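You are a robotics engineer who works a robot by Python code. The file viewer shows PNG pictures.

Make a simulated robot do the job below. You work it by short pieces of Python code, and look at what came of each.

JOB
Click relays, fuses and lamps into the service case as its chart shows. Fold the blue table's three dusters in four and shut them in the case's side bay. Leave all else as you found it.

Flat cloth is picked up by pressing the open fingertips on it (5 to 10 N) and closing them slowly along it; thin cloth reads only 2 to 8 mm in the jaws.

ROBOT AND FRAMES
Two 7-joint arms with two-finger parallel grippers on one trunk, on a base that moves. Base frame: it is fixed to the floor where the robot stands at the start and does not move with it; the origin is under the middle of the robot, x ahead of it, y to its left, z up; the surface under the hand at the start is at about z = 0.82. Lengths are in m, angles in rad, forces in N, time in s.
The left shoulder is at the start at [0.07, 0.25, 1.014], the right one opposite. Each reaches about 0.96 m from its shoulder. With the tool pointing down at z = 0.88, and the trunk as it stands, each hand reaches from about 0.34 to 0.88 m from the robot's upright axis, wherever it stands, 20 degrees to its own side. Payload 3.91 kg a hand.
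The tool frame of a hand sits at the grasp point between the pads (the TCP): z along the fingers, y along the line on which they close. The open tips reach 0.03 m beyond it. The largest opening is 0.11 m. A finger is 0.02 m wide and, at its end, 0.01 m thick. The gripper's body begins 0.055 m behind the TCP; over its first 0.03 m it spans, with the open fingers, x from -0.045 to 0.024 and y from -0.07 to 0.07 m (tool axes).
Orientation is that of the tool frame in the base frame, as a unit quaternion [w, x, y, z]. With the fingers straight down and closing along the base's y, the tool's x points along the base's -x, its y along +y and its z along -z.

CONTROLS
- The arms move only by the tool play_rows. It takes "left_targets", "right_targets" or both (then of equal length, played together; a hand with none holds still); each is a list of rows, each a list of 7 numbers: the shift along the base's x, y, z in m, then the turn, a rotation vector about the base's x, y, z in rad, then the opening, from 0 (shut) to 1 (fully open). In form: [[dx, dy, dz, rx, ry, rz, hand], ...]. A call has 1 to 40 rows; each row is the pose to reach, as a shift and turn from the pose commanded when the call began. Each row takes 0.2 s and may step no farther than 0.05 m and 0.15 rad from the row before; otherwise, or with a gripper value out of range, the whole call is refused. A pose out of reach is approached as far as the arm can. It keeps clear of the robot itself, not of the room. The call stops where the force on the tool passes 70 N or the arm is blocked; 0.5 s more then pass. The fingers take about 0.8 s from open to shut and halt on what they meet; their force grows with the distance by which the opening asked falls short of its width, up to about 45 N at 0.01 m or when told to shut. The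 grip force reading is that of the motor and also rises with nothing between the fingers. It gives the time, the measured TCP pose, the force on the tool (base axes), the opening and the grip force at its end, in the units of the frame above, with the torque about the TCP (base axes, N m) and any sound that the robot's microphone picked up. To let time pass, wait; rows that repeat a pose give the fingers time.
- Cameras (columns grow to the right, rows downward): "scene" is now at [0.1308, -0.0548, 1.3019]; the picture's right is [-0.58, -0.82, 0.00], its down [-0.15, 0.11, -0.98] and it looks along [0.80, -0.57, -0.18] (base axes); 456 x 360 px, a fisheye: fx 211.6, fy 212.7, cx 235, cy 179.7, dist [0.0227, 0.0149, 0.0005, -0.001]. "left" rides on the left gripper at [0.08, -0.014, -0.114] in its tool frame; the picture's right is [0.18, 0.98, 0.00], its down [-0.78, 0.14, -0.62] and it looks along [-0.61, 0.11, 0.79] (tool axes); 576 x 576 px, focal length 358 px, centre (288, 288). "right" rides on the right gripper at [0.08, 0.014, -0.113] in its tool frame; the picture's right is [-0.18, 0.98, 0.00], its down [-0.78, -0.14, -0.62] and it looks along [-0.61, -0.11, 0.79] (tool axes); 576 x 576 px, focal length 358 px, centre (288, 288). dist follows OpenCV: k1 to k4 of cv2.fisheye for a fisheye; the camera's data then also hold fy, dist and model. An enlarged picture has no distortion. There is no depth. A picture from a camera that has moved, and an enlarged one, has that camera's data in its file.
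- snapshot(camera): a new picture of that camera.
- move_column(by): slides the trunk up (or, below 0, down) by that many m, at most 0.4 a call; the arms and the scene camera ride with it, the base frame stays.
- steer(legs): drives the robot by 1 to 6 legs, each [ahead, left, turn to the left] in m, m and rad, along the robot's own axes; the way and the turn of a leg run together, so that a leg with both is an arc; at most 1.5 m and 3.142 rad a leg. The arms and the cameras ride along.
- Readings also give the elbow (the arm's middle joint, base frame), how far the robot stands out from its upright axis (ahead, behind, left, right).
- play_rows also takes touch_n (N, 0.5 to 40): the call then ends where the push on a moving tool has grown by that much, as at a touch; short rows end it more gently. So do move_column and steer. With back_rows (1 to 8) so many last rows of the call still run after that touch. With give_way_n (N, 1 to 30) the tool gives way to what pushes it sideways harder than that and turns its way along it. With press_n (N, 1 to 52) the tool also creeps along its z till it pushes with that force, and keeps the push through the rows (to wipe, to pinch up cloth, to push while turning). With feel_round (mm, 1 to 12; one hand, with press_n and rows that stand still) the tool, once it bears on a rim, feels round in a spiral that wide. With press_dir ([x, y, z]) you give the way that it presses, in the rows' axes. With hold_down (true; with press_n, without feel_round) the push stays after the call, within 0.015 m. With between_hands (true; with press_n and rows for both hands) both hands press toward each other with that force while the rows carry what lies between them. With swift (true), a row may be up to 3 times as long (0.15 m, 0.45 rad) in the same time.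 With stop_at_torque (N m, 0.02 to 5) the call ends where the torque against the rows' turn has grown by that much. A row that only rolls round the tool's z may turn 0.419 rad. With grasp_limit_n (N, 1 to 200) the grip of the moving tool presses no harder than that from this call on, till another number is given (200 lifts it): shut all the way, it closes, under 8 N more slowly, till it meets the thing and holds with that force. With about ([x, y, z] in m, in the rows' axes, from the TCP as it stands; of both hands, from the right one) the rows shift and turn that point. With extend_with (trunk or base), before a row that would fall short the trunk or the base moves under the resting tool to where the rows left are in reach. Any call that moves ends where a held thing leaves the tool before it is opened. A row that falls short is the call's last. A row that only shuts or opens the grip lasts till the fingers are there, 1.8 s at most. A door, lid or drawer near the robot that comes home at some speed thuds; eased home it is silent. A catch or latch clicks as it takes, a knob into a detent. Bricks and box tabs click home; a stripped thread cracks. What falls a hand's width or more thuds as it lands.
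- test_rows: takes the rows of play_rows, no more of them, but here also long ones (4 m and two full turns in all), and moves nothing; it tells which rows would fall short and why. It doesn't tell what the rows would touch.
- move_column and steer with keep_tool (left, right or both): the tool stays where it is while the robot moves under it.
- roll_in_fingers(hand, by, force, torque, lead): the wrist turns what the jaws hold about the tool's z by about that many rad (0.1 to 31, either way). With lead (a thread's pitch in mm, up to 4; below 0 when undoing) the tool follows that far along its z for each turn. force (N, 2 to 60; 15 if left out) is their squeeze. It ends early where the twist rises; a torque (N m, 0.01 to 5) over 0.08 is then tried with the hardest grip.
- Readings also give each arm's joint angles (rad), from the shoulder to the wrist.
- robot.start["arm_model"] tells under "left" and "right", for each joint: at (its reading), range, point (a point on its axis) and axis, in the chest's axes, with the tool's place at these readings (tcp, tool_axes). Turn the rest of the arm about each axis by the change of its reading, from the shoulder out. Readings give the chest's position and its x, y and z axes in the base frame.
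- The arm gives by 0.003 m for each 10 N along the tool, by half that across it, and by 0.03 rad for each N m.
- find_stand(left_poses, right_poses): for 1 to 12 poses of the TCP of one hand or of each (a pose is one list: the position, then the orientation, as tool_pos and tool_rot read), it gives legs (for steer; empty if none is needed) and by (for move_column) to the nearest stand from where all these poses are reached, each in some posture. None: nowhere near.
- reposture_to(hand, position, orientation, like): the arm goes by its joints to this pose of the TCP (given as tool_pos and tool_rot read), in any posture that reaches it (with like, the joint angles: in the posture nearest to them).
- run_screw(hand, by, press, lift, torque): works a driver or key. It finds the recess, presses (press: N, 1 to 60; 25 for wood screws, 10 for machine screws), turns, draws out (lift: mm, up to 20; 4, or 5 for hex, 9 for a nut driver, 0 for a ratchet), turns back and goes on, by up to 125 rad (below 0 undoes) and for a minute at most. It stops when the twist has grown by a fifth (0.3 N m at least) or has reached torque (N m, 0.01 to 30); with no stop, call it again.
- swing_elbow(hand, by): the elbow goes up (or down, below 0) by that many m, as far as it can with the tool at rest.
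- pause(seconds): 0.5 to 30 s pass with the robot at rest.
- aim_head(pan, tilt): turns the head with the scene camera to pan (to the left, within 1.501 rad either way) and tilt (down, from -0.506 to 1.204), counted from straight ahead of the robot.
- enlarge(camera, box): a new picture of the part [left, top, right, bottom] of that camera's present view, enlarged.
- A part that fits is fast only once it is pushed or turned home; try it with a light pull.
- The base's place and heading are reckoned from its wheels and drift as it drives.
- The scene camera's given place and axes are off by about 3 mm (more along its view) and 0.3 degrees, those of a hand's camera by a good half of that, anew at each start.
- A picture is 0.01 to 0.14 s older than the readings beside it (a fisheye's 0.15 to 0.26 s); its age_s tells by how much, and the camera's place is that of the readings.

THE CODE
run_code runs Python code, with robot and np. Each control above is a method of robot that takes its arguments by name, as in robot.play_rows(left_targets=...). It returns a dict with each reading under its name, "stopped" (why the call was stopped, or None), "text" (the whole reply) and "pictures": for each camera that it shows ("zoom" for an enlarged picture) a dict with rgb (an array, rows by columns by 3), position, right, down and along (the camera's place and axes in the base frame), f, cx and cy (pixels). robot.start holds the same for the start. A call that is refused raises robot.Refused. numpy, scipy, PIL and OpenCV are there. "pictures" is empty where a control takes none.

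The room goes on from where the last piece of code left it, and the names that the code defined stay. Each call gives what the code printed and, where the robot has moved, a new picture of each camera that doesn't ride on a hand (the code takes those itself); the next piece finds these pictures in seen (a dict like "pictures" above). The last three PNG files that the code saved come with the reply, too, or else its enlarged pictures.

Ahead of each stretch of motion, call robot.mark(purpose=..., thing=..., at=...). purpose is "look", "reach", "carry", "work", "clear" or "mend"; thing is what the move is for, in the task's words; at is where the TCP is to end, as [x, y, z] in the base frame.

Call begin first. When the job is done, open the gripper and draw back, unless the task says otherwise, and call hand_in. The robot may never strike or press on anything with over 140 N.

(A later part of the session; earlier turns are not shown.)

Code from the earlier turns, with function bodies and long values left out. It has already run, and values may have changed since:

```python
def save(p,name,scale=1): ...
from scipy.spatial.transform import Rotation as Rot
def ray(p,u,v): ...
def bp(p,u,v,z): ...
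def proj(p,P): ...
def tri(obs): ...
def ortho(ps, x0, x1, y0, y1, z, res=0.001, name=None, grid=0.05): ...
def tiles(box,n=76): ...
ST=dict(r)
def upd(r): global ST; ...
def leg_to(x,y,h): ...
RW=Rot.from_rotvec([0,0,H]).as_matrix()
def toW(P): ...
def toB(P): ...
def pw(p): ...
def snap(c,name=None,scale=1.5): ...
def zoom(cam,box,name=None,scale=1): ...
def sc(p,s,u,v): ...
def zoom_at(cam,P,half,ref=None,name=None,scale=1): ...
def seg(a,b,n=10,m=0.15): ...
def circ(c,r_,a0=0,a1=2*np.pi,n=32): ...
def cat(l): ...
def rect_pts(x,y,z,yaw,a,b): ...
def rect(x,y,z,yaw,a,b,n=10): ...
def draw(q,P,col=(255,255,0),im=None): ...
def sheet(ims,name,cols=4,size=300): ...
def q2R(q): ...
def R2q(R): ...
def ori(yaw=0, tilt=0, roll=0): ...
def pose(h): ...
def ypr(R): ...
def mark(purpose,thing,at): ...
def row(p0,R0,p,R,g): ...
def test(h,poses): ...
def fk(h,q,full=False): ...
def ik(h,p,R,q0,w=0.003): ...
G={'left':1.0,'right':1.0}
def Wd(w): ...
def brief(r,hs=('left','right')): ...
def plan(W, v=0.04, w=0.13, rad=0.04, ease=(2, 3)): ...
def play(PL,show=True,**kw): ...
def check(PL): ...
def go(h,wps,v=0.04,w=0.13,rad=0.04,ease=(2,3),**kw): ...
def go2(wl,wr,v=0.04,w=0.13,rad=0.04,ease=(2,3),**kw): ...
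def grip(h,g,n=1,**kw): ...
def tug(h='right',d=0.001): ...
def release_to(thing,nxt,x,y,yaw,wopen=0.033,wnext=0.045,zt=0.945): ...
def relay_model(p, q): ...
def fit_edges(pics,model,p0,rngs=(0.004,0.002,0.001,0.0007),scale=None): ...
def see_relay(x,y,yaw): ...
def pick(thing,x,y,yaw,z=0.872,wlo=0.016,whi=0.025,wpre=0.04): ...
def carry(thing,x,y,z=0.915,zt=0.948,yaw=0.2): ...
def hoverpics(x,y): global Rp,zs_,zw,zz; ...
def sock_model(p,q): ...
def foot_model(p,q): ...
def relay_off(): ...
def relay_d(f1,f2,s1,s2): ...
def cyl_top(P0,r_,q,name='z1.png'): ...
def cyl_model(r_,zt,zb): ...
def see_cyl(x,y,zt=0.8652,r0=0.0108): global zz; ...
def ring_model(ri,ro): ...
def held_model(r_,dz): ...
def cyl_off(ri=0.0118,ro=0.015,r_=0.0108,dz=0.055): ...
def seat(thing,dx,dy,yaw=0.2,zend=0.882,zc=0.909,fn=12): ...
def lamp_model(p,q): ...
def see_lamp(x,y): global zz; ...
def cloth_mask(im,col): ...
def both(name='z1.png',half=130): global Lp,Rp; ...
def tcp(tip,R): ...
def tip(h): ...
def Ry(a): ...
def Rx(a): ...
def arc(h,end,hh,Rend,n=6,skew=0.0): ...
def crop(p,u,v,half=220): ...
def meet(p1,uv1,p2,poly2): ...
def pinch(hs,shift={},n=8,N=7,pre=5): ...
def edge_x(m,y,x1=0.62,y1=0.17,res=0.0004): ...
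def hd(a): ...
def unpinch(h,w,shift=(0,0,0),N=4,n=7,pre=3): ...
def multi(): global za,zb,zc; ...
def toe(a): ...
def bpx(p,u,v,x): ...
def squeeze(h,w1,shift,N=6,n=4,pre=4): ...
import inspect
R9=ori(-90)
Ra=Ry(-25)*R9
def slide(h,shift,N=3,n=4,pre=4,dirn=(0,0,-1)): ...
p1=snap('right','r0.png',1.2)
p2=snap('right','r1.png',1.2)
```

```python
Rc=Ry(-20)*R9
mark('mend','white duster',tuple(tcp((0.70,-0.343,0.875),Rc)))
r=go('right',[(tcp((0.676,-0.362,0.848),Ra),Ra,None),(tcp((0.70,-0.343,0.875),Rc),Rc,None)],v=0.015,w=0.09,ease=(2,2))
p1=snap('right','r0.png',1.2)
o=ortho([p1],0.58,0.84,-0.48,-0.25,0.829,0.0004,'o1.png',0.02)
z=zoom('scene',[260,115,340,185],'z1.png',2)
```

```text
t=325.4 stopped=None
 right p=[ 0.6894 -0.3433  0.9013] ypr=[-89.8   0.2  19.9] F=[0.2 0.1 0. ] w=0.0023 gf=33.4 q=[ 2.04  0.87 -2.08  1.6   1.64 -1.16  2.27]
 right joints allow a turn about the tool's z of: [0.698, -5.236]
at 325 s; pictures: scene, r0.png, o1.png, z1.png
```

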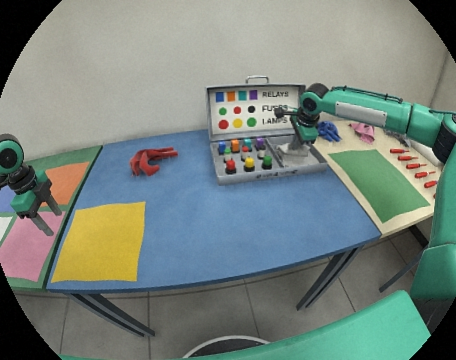

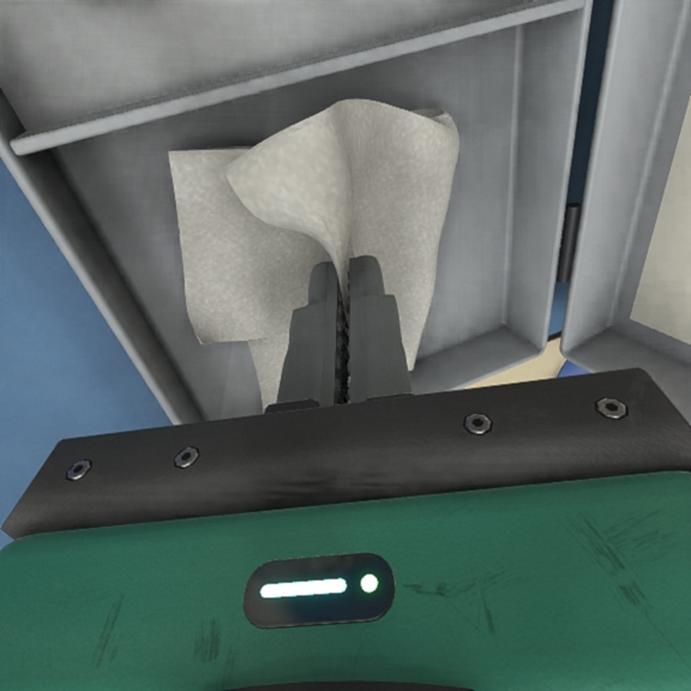

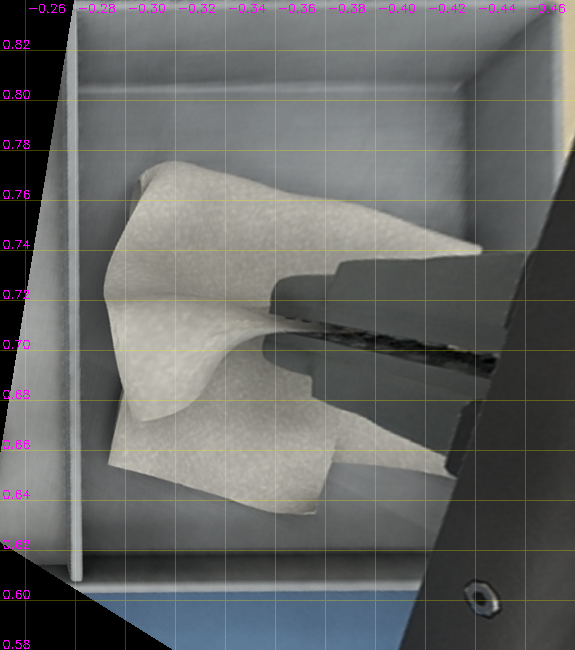

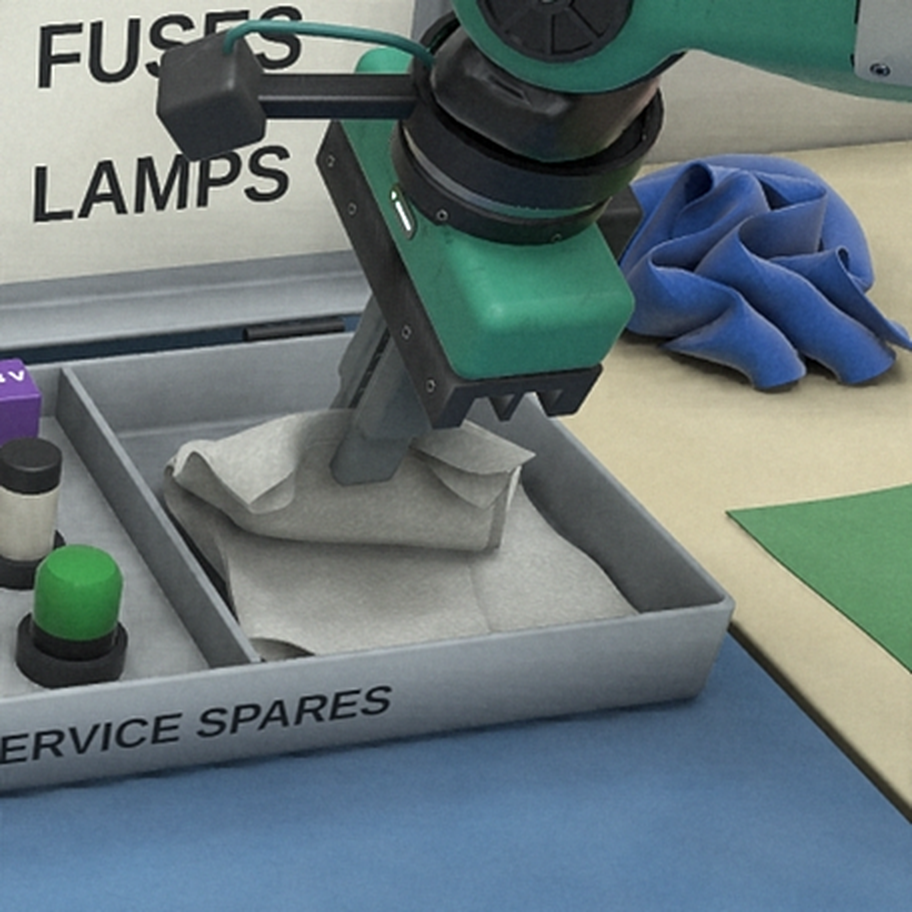

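```python
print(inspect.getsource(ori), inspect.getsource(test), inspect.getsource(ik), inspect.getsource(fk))
print(ST.keys())
for yaw in (0,-10,-20,180,170,160):
    for t in (35,42):
        # tilt about the jaw axis so that the tips point away from the robot
        Rz=Rot.from_euler('z',(yaw if abs(yaw)<90 else yaw-180),degrees=True)
        R=Rz*Ry(-t)*ori(0 if abs(yaw)<90 else 180)
        P=tcp((0.665,-0.385,0.83),R)
        PL=plan({'left':[((0.50,0.0,0.97),R,None),(P+[-0.03,0.01,0.06],R,None),(P,R,None)]})
        print(yaw,t,np.round(R.apply([0,0,1]),2),check(PL)[:400].replace('\n',' '))
```

```text
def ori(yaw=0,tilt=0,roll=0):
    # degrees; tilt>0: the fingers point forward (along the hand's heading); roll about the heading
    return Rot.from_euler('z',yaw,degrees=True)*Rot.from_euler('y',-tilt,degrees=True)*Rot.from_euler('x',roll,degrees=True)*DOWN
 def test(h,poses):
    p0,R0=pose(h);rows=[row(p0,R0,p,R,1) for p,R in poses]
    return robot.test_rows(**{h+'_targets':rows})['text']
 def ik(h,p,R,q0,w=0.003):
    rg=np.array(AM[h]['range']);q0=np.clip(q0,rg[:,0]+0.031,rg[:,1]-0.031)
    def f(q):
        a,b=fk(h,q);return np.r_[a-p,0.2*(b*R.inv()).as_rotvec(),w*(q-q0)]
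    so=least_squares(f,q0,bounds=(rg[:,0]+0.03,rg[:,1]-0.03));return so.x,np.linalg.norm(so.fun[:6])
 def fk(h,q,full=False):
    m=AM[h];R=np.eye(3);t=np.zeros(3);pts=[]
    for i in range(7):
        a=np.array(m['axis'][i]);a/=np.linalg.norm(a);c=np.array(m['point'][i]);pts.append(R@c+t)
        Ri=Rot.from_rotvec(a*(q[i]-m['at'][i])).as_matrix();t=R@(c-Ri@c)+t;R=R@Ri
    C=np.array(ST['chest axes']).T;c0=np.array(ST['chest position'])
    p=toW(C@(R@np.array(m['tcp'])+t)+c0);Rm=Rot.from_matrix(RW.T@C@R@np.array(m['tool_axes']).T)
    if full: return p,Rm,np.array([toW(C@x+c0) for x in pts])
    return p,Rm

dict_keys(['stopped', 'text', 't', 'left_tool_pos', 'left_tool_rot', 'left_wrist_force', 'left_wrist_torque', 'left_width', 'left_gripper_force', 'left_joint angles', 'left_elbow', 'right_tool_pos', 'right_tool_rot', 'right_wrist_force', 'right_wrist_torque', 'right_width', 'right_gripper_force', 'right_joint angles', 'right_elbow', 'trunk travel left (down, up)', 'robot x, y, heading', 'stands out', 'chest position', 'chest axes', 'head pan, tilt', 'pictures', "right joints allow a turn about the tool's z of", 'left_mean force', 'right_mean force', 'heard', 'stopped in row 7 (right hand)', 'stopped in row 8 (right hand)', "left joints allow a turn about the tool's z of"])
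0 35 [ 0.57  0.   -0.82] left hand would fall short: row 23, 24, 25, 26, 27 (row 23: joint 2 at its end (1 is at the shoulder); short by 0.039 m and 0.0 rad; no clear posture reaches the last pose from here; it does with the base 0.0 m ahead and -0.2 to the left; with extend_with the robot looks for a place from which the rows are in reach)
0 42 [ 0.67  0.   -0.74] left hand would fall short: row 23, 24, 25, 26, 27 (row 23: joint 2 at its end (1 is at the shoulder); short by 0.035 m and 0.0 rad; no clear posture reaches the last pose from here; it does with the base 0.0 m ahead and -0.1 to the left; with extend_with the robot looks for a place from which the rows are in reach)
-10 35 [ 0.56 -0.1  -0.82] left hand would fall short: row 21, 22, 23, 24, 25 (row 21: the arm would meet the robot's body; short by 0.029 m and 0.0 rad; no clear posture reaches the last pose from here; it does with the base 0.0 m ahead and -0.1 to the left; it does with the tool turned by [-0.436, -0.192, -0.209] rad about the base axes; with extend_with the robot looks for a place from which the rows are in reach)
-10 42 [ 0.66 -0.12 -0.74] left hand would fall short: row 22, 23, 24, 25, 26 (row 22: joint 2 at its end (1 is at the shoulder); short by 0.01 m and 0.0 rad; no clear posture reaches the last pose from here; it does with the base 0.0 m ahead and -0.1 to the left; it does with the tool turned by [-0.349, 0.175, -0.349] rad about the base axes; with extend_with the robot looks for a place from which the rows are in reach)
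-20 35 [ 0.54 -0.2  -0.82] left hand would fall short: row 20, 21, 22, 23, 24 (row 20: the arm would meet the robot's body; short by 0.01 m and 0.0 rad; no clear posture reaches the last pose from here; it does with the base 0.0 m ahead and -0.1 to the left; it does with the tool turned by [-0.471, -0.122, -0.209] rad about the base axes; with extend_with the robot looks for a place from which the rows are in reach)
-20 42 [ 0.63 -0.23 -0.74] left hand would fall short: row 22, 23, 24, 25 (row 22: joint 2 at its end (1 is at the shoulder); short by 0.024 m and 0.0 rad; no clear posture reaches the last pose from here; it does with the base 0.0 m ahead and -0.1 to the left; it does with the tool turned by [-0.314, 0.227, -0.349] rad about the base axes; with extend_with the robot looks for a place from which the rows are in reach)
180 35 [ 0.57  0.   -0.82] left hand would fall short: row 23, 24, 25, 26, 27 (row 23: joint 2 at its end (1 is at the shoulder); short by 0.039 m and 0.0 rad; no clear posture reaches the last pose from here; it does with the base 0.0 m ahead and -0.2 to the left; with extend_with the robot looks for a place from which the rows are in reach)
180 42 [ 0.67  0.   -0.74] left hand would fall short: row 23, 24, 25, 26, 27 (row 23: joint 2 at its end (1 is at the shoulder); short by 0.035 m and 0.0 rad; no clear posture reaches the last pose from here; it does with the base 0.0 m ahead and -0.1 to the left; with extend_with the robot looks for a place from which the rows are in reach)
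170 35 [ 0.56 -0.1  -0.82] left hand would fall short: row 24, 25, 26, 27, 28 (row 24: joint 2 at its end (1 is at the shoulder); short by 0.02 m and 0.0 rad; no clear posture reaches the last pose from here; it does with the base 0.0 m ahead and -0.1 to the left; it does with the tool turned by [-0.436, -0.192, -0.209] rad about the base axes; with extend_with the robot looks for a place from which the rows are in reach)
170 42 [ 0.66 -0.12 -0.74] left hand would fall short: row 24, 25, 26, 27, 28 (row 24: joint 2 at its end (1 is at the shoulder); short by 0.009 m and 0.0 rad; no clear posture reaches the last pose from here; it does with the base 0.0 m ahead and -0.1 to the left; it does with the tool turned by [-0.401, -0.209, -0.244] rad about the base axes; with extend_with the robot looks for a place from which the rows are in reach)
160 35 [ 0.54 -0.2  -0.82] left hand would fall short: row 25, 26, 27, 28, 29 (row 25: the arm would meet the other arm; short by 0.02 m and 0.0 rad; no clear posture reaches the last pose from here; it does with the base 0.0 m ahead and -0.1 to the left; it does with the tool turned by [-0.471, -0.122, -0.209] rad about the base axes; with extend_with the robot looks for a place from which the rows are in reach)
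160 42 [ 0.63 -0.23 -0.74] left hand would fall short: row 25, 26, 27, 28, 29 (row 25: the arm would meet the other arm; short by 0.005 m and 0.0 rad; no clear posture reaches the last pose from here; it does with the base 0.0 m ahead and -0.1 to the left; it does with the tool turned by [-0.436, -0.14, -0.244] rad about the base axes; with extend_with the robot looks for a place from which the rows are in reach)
at 325 s; pictures: scene
```

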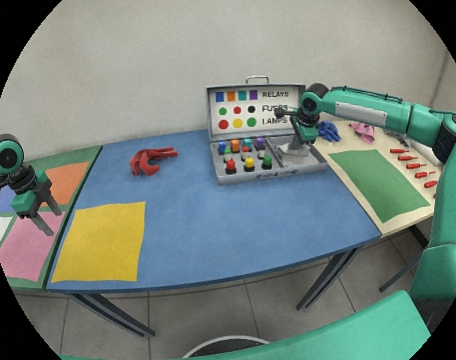

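```python
mark('mend','white duster',tuple(tcp((0.672,-0.372,0.832),Ra)))
r=go('right',[(tcp((0.676,-0.332,0.864),Ra),Ra,None),(tcp((0.669,-0.331,0.838),Ra),Ra,None)],v=0.015,w=0.09,ease=(2,2),show=False)
p1=snap('right','r0.png',1.2)
r=slide('right',(0.004,-0.042,0),N=2,n=5,pre=5)
print(tip('right'))
p2=snap('right','r1.png',1.2)
o=ortho([p2],0.58,0.84,-0.48,-0.25,0.832,0.0004,'o1.png',0.02)
```

```text
t=329.7 stopped=None
 right p=[ 0.6601 -0.3737  0.8589] ypr=[-90.3  -0.1  25.2] F=[0.3 0.5 0.2] w=0.0023 gf=33.4 q=[ 2.    1.01 -2.09  1.76  1.46 -1.05  2.35]
 right joints allow a turn about the tool's z of: [0.524, -5.236]
[ 0.6728 -0.3737  0.8317]
at 330 s; pictures: scene, r0.png, r1.png, o1.png
```

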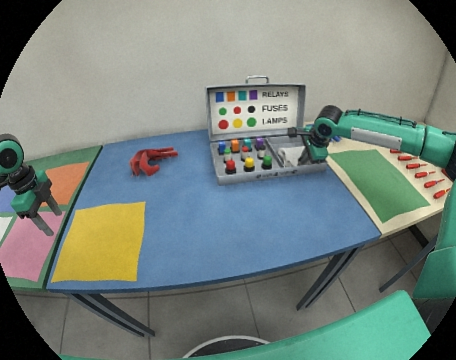

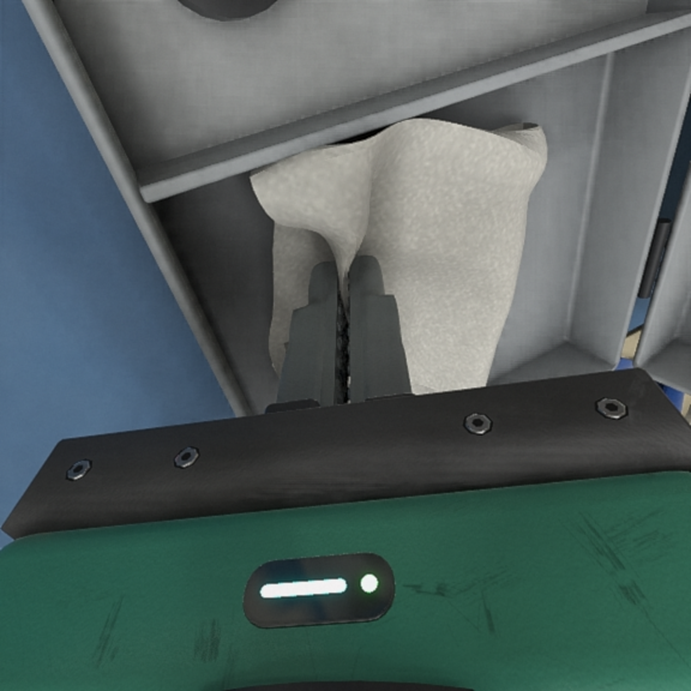

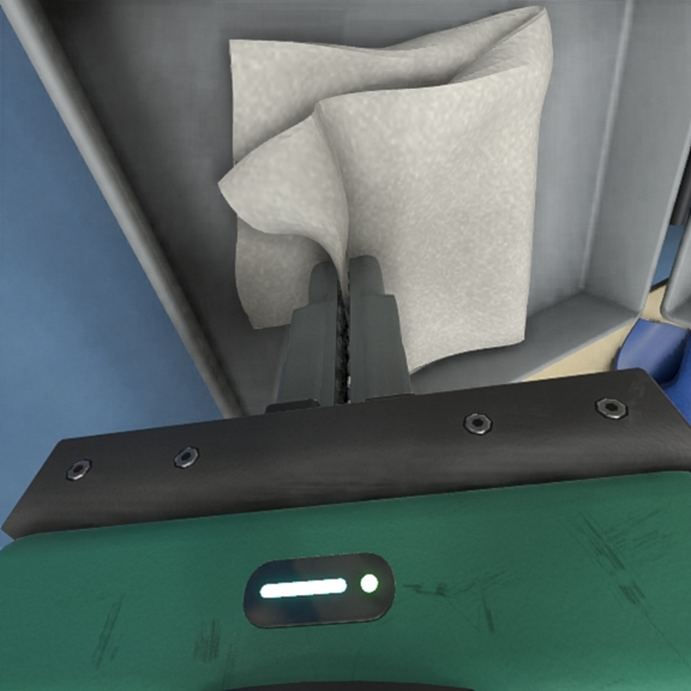

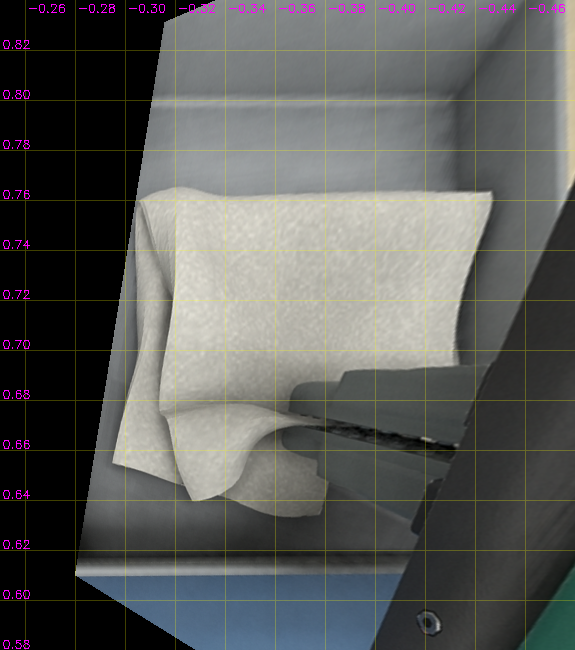

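```python
mark('work','white duster',tuple(tcp((0.681,-0.362,0.838),Ra)))
r=go('right',[(tcp((0.676,-0.370,0.840),Ra),Ra,None),(tcp((0.682,-0.362,0.839),Ra),Ra,None)],v=0.008,w=0.09,ease=(1,1),show=False)
mark('clear','white duster',tuple(tcp((0.66,-0.365,0.90),R9)))
grip('right',Wd(0.016),2)
p1=snap('right','r0.png',1.2)
Rd=Ry(-12)*R9
r=go('right',[(tcp((0.668,-0.362,0.845),Ra),Ra,None),(tcp((0.650,-0.362,0.860),Rc),Rc,None),(tcp((0.650,-0.365,0.905),Rd),Rd,None)],v=0.012,w=0.09,ease=(2,2),rad=0.01)
p2=snap('right','r1.png',1.2)
z=zoom('scene',[260,115,340,185],'z1.png',2)
```

```text
t=331.5 stopped=None
 right p=[ 0.67   -0.3612  0.8666] ypr=[-90.1   0.2  24.9] F=[0.4 0.2 0. ] w=0.0163 gf=0.0 q=[ 2.    0.97 -2.08  1.73  1.47 -1.06  2.35]
 right joints allow a turn about the tool's z of: [0.524, -5.236]
t=333.8 stopped=None
 right p=[ 0.6434 -0.3655  0.9338] ypr=[-90.   -0.2  12.2] F=[0.1 0.3 0. ] w=0.0163 gf=0.1 q=[ 2.09  0.94 -2.02  1.64  1.74 -1.36  2.21]
 right joints allow a turn about the tool's z of: [0.698, -5.061]
at 334 s; pictures: scene, r0.png, r1.png, z1.png
```

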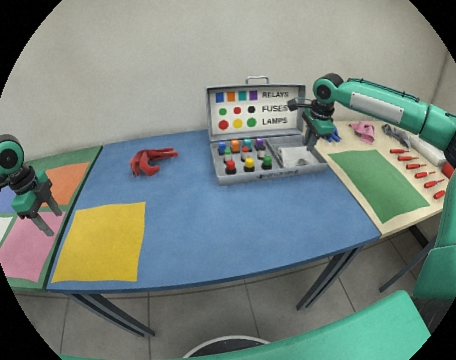

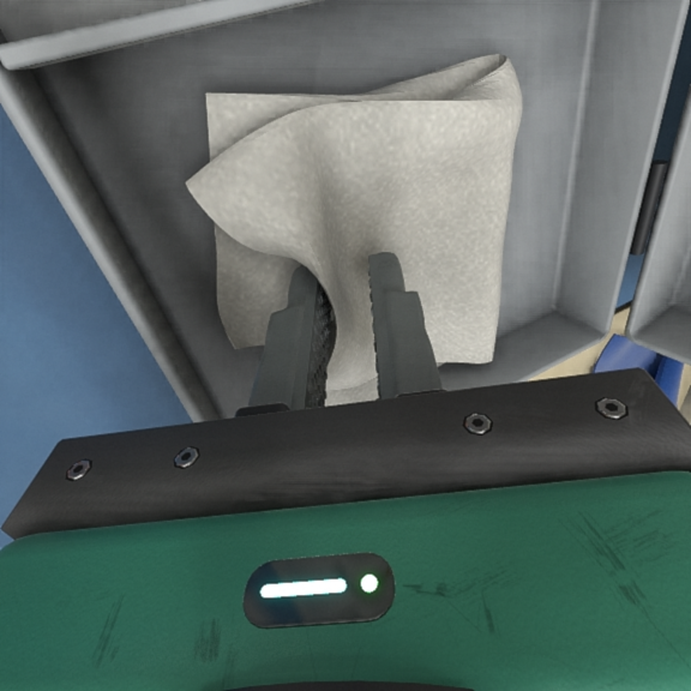

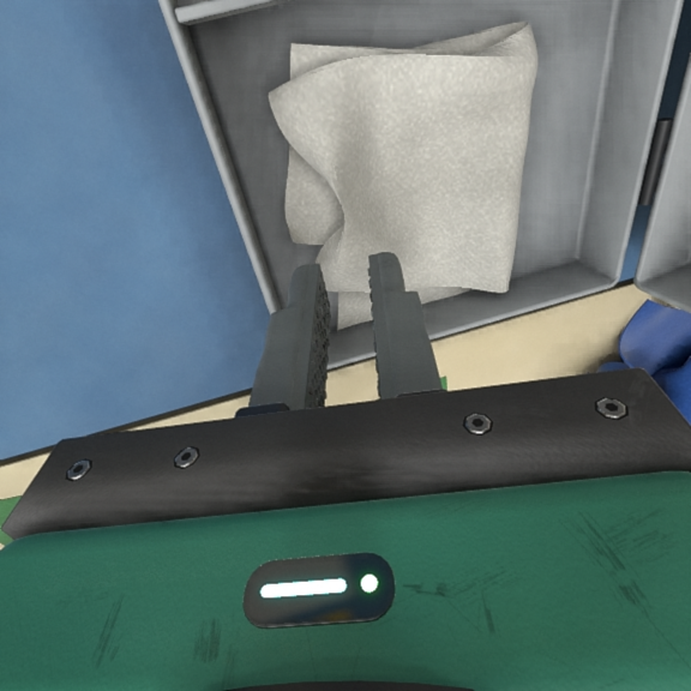

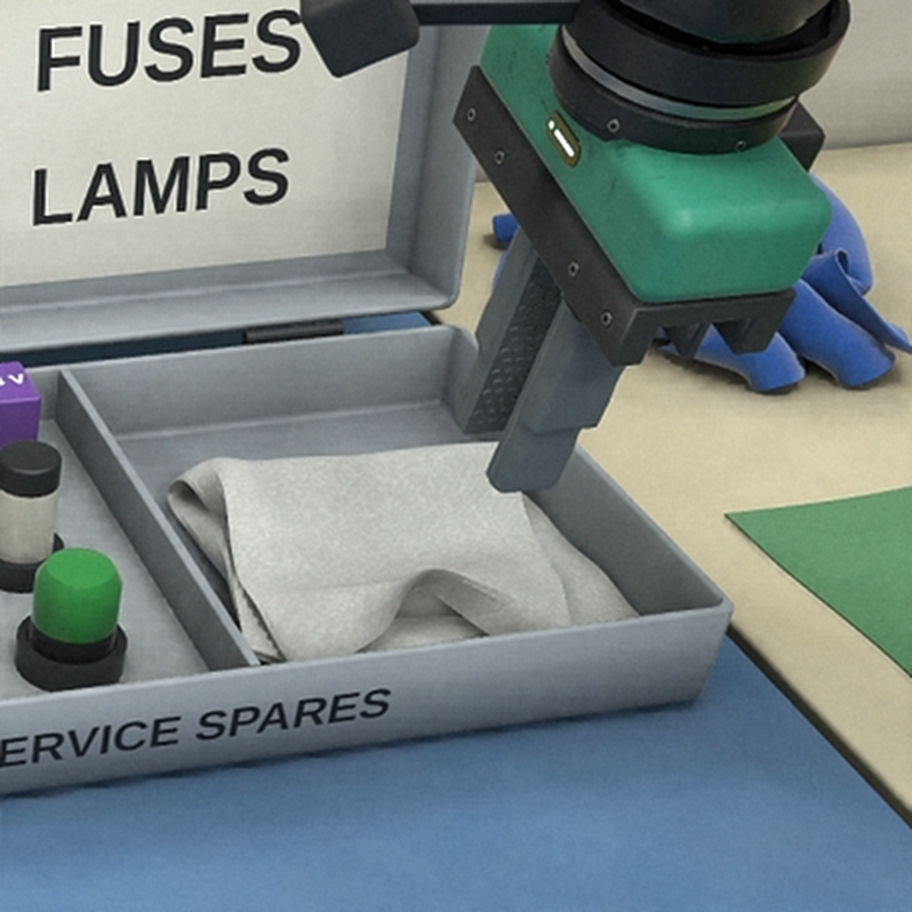

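```python
z=zoom('right',[200,0,480,300],'z1.png',1.6)
o=ortho([z],0.58,0.84,-0.48,-0.25,0.831,0.0003,'o1.png',0.02)
```

```text
at 334 s; pictures: z1.png, o1.png
```

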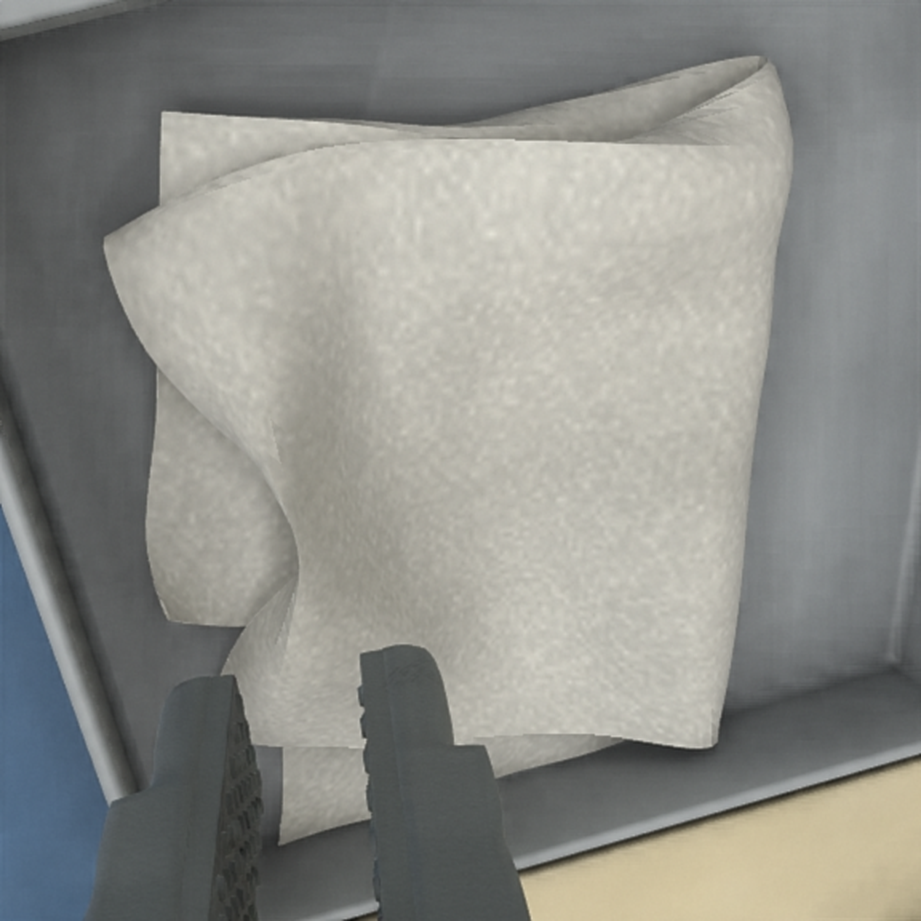

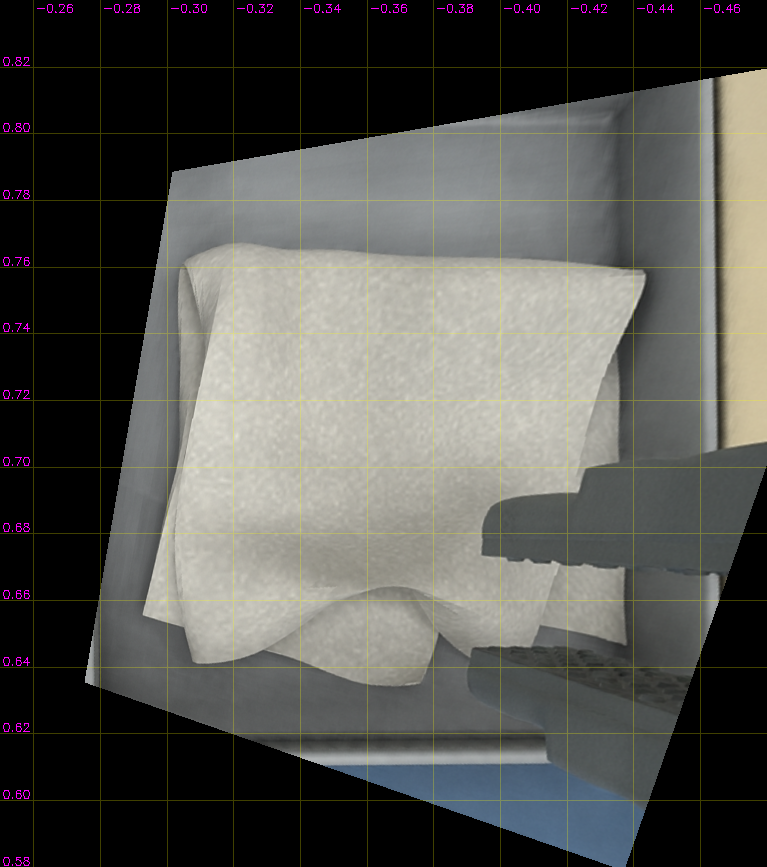

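```python
mark('mend','white duster',(0.611,-0.395,0.857))
r=go('right',[(tcp((0.622,-0.358,0.885),R9),R9,Wd(0.04)),(tcp((0.617,-0.357,0.865),R9),R9,Wd(0.04)),(tcp((0.617,-0.357,0.834),R9),R9,None)],v=0.015,w=0.1,ease=(2,2),rad=0.01)
p1=snap('right','r0.png',1.2)
```

```text
t=335.7 stopped=None
 right p=[ 0.6173 -0.357   0.8641] ypr=[-89.9  -0.1  -0.1] F=[0.2 0.2 0.2] w=0.0403 gf=0.1 q=[ 2.01  0.91 -2.09  1.63  1.83 -1.4   2.2 ]
 right joints allow a turn about the tool's z of: [0.873, -5.236]
at 336 s; pictures: scene, r0.png
```

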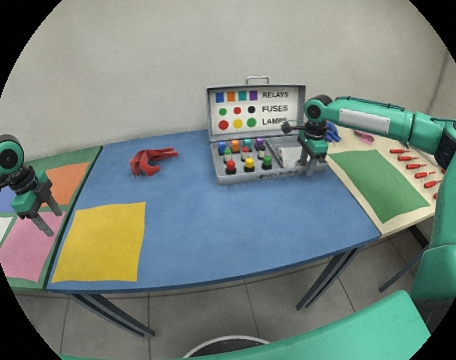

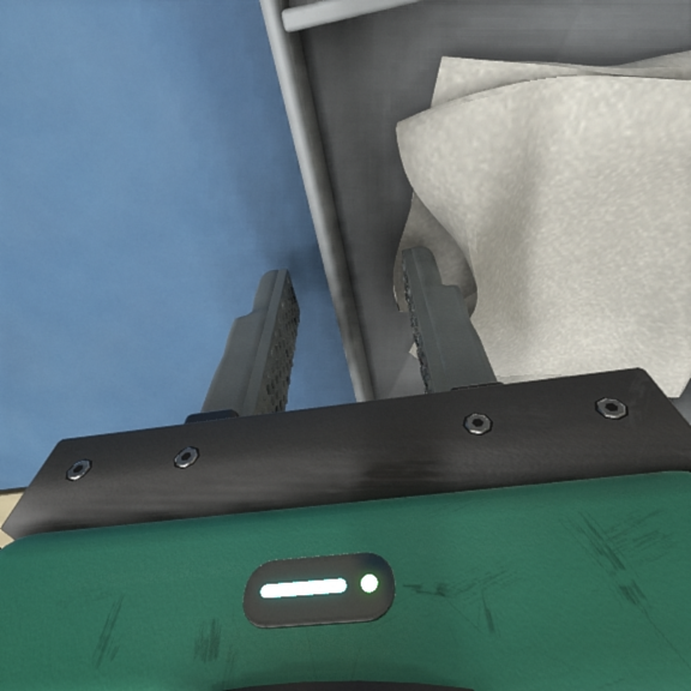

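```python
r=slide('right',(-0.005,-0.034,0),N=4,n=6,pre=6)
print(tip('right'))
p1=snap('right','r0.png',1.2)
mark('clear','white duster',(0.63,-0.36,0.95))
p,_=pose('right')
r=go('right',[(p+[0,0,0.045],R9,None),((0.635,-0.365,0.955),R9,None)],v=0.025,w=0.1,ease=(2,2),rad=0.02)
z=zoom('right',[200,0,500,330],'z1.png',1.6)
o=ortho([z],0.58,0.84,-0.48,-0.25,0.831,0.0003,'o1.png',0.02)
```

```text
t=338.6 stopped=None
 right p=[ 0.6123 -0.3897  0.8554] ypr=[-89.9  -0.2   0.1] F=[0.4 1.2 4.1] w=0.0403 gf=0.0 q=[ 2.    0.97 -2.08  1.62  1.8  -1.4   2.14]
 right joints allow a turn about the tool's z of: [0.873, -5.061]
[ 0.6123 -0.3896  0.8254]
t=340.2 stopped=None
 right p=[ 0.6349 -0.3657  0.953 ] ypr=[-89.9   0.4  -0.3] F=[0.1 0.3 0.1] w=0.0403 gf=0.0 q=[ 2.09  0.87 -2.01  1.5   1.9  -1.57  2.13]
 right joints allow a turn about the tool's z of: [0.873, -5.061]
at 340 s; pictures: scene, r0.png, z1.png, o1.png
```

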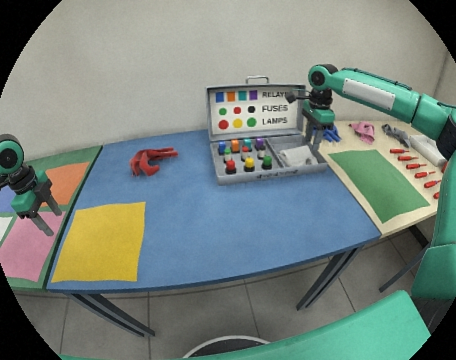

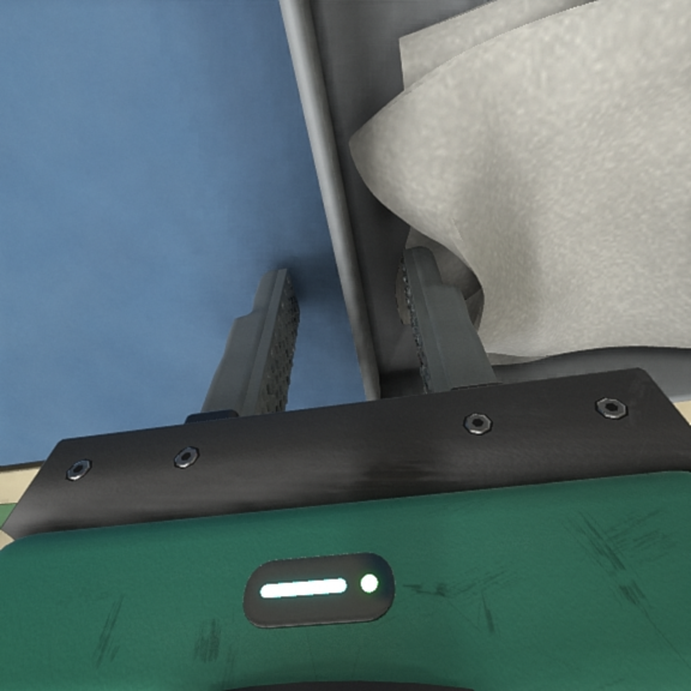

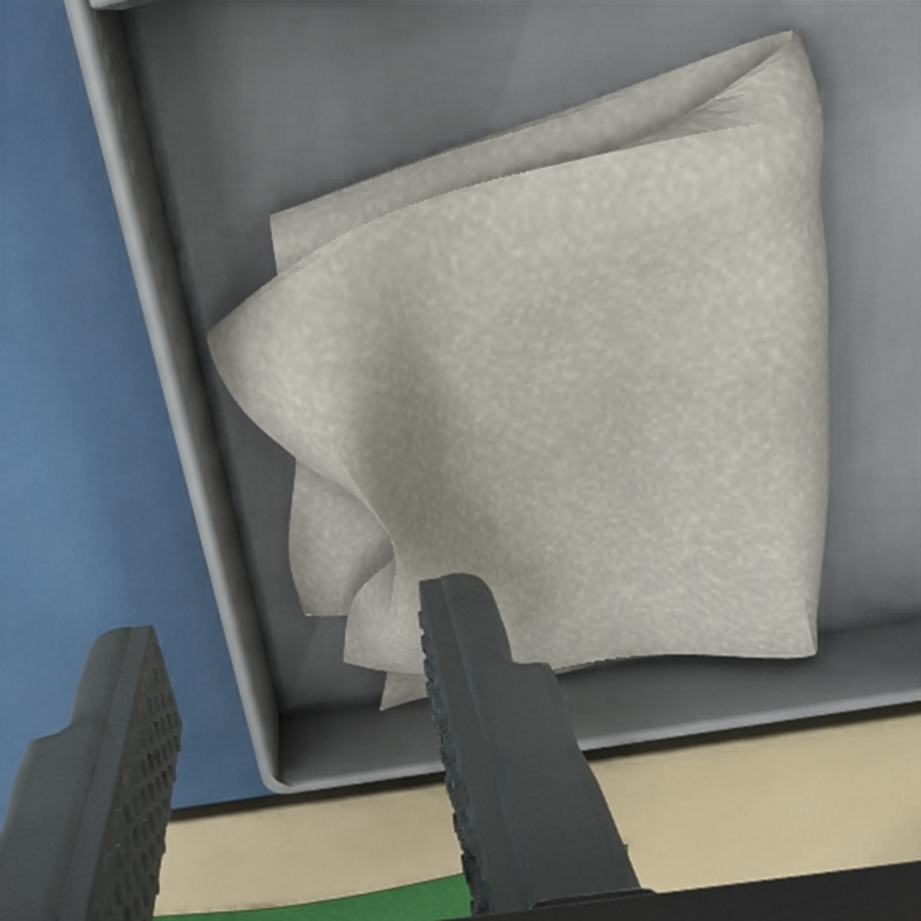

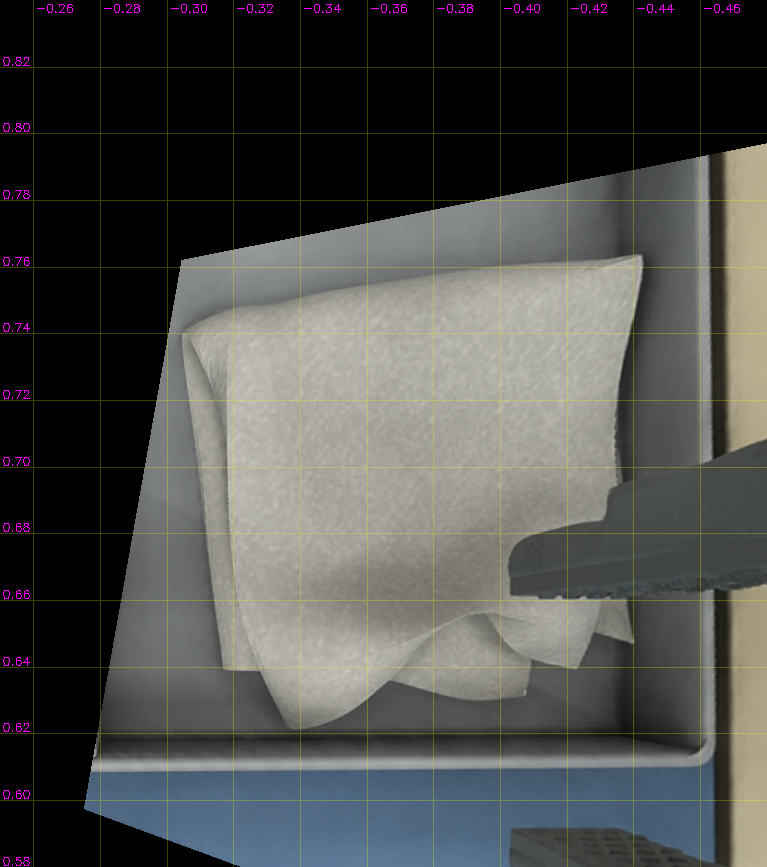

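```python
l=snap('left'); s=zoom('scene',[40,190,160,295])
o=ortho([l],0.30,0.63,0.12,0.45,0.822,0.0005,'o1.png',0.02)
o=ortho([s],0.30,0.63,0.12,0.45,0.822,0.0005,'o2.png',0.02)
for yaw in (-90,90):
    R=ori(yaw)
    PL=plan({'right':[((0.53,-0.1,0.97),ori((yaw-90)/2),None),((0.463,0.19,0.93),R,None),((0.463,0.19,0.855),R,None),((0.44,0.19,0.96),R,None),(tcp((0.56,0.19,0.83),Ry(25)*R),Ry(25)*R,None)]})
    print(yaw,check(PL))
```

```text
-90 every row is in reach
90 right hand would fall short: row 33, 34 (row 33: the arm would meet the robot's body; short by 0.01 m and 2.81 rad; another posture of the arm reaches the last pose; with extend_with the robot looks for a place from which the rows are in reach)
at 340 s; pictures: scene, o1.png, o2.png
```

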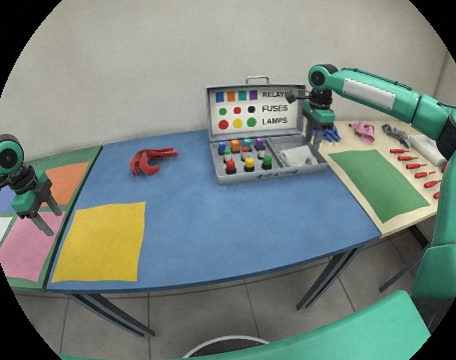

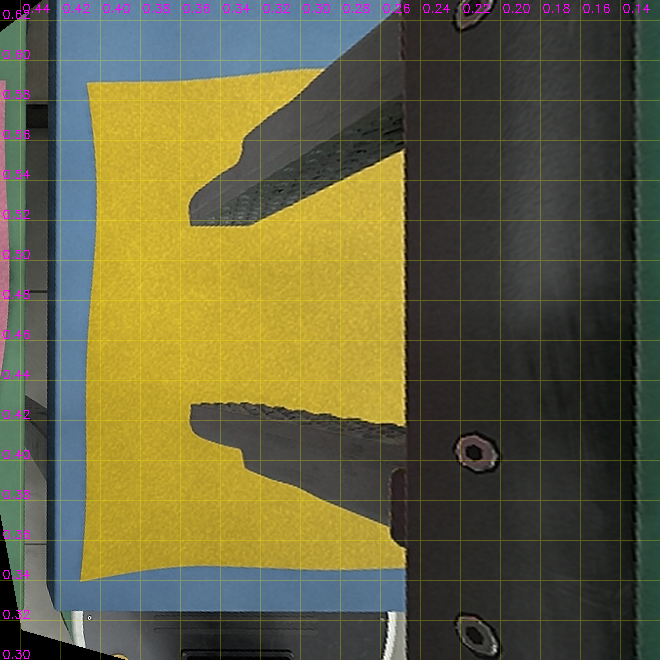

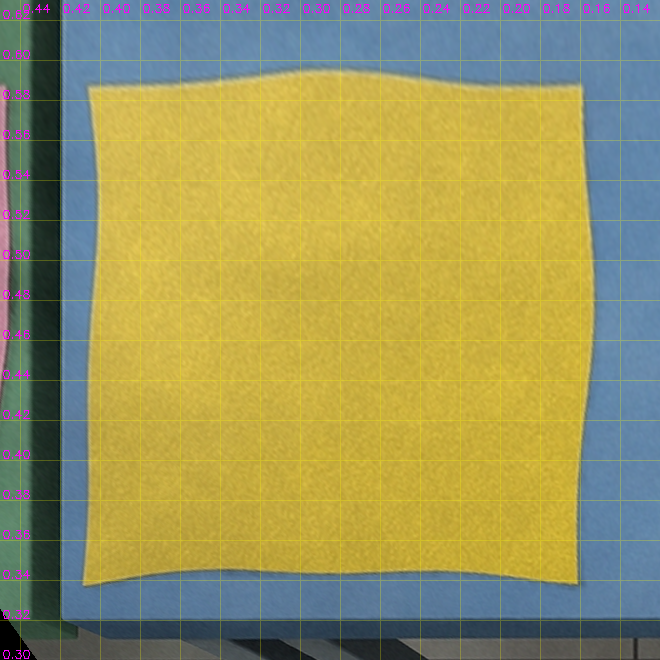

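```python
mark('reach','yellow duster',(0.465,0.186,0.856))
PR=plan({'right':[((0.56,-0.22,0.97),R9,None),((0.465,0.15,0.95),R9,Wd(0.056)),((0.465,0.186,0.90),R9,None),((0.465,0.186,0.857),R9,None)]},v=0.045,rad=0.05)
n=len(PR['right'])
PLl=plan({'left':[((0.466,0.373,0.90),R9,Wd(0.056)),((0.466,0.373,0.857),R9,None)]},v=0.015)
m=len(PLl['left']); p0,R0=pose('left')
PL={'left':[(p0,R0,G['left'])]*(n-m)+PLl['left'],'right':PR['right']}
print(n,m,check(PL))
r=play(PL)
both('z1.png',220)
```

```text
17 8 every row is in reach
t=344.0 stopped=None
 left p=[0.4662 0.3732 0.857 ] ypr=[-89.9   0.   -0.2] F=[-0.2 -0.2  0. ] w=0.0566 gf=0.1 q=[ 2.1   1.26 -2.07  2.11  1.7  -1.5  -0.76]
 right p=[0.4653 0.1862 0.8565] ypr=[-90.3   0.3  -0.2] F=[-0.1  0.2  0.3] w=0.0563 gf=0.0 q=[ 2.11 -0.22 -2.03  1.51  2.21 -1.11  3.02]
 left joints allow a turn about the tool's z of: [2.094, -3.665] | right joints allow a turn about the tool's z of: [0.0, -6.109]
at 344 s; pictures: scene, z1.png
```

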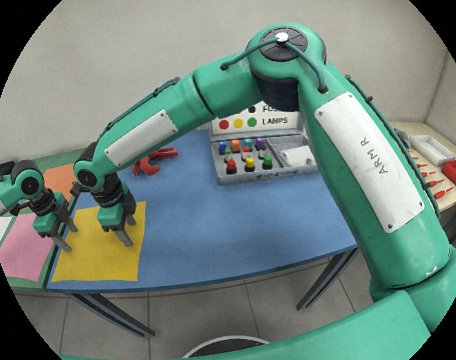

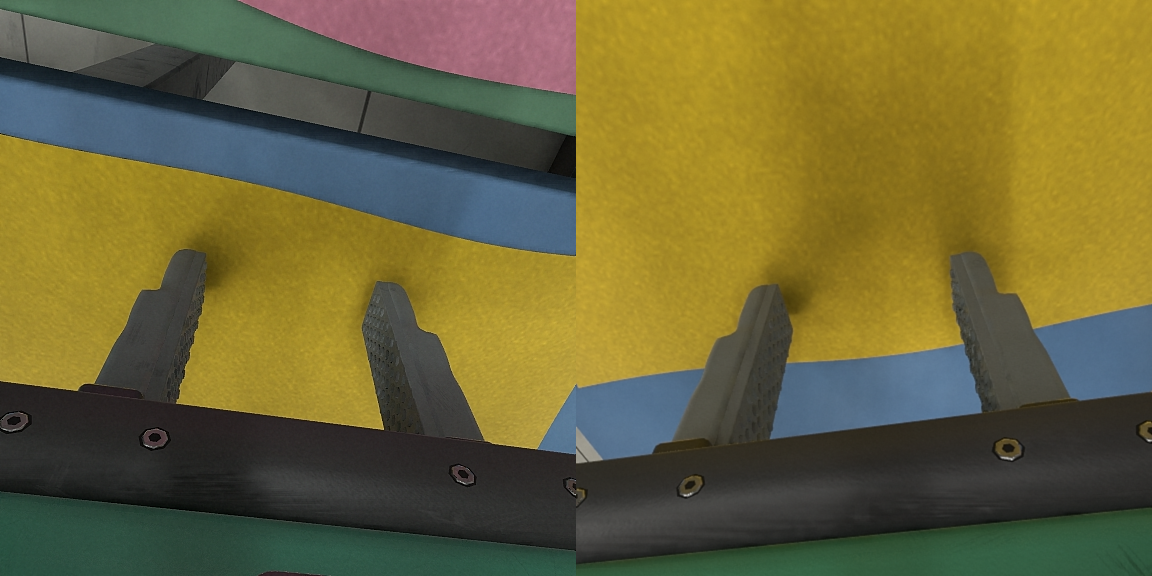

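```python
mark('work','yellow duster',(0.465,0.186,0.850))
r=pinch(['left','right'],n=8,N=7,pre=5)
both('z1.png',288)
z=zoom('scene',[40,180,160,295],'z2.png',1.6)
```

```text
t=352.5 stopped=None
 left p=[0.4658 0.3727 0.8519] ypr=[-90.1  -0.3   0. ] F=[ 0.1 -0.3  7.3] w=0.0019 gf=33.6 q=[ 2.08  1.26 -2.07  2.11  1.69 -1.49 -0.76]
 right p=[0.4647 0.1869 0.8494] ypr=[-89.8  -0.1  -0.2] F=[0.6 2.7 7.5] w=0.0019 gf=34.9 q=[ 2.09 -0.22 -2.03  1.51  2.19 -1.1   3.02]
 left joints allow a turn about the tool's z of: [2.094, -3.665] | right joints allow a turn about the tool's z of: [0.0, -6.109]
Traceback (most recent call last):
  File "code115", line 3, in <module>
    both('z1.png',288)
    ~~~~^^^^^^^^^^^^^^
  File "code42", line 12, in both
    a=zoom('left',[288-half,230-half,288+half,230+half]);b=zoom('right',[288-half,230-half,288+half,230+half])
  File "code7", line 14, in zoom
    z=pw(robot.enlarge(camera=cam,box=[int(b) for b in box])['pictures']['zoom'])
         ~~~~~~~~~~~~~^^^^^^^^^^^^^^^^^^^^^^^^^^^^^^^^^^^^^^
Refused: -58 is not a number from 0 to 576
at 353 s; pictures: scene
```

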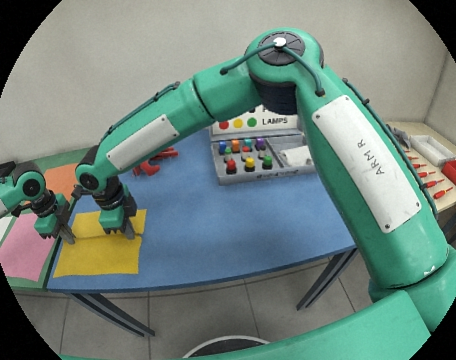

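```python
both('z1.png',220)
z=zoom('scene',[40,180,160,295],'z2.png',1.6)
o=ortho([z],0.30,0.63,0.12,0.45,0.822,0.0005,'o2.png',0.02)
```

```text
at 353 s; pictures: z1.png, z2.png, o2.png
```

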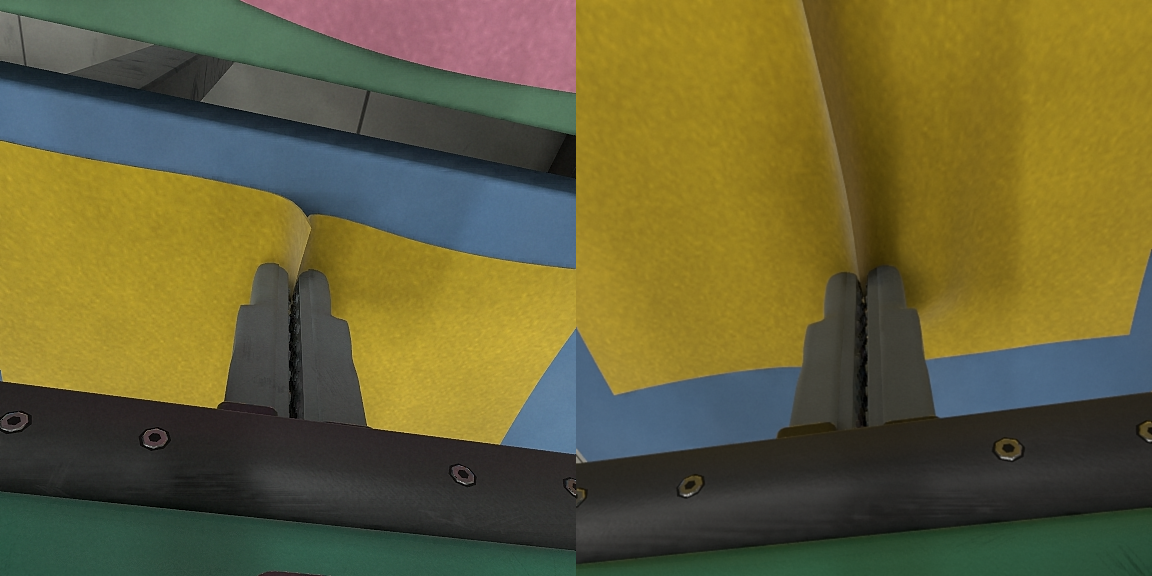

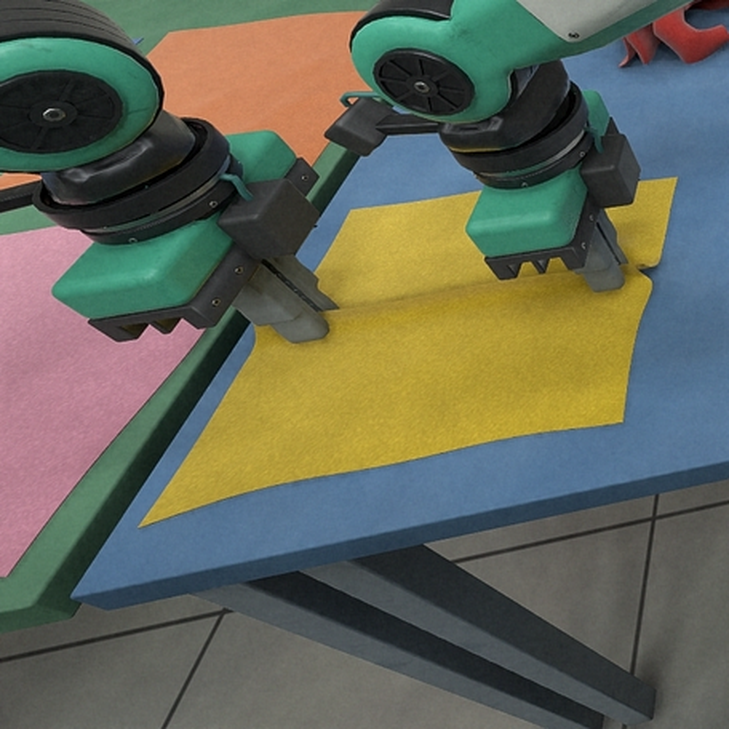

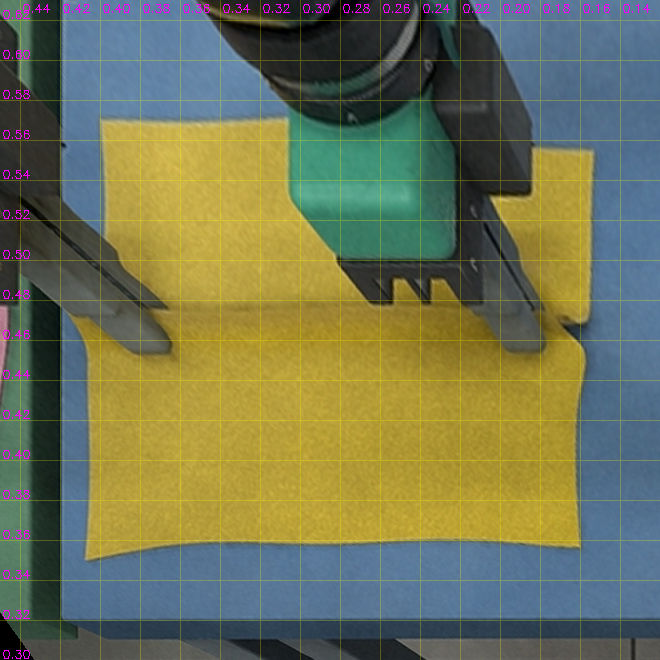

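```python
mark('work','yellow duster',(0.455,0.187,0.972))
r=go2([((0.465,0.372,0.90),R9,None),((0.456,0.371,0.974),R9,None)],[((0.465,0.187,0.898),R9,None),((0.456,0.188,0.972),R9,None)],v=0.018,ease=(3,3))
both('z1.png',220)
z=zoom('scene',[30,160,160,295],'z2.png',1.6)
```

```text
t=355.0 stopped=None
 left p=[0.4564 0.3712 0.9713] ypr=[-90.1   0.   -0.3] F=[ 0.2 -0.2  0.3] w=0.0019 gf=33.8 q=[ 2.24  1.24 -1.91  2.06  1.89 -1.73 -0.76]
 right p=[0.4563 0.1871 0.9689] ypr=[-90.3   0.1   0.2] F=[-0.1  0.2  0.1] w=0.0019 gf=34.2 q=[ 2.25 -0.17 -1.9   1.46  2.32 -1.28  2.97]
 left joints allow a turn about the tool's z of: [2.269, -3.84] | right joints allow a turn about the tool's z of: [0.175, -6.109]
at 356 s; pictures: scene, z1.png, z2.png
```

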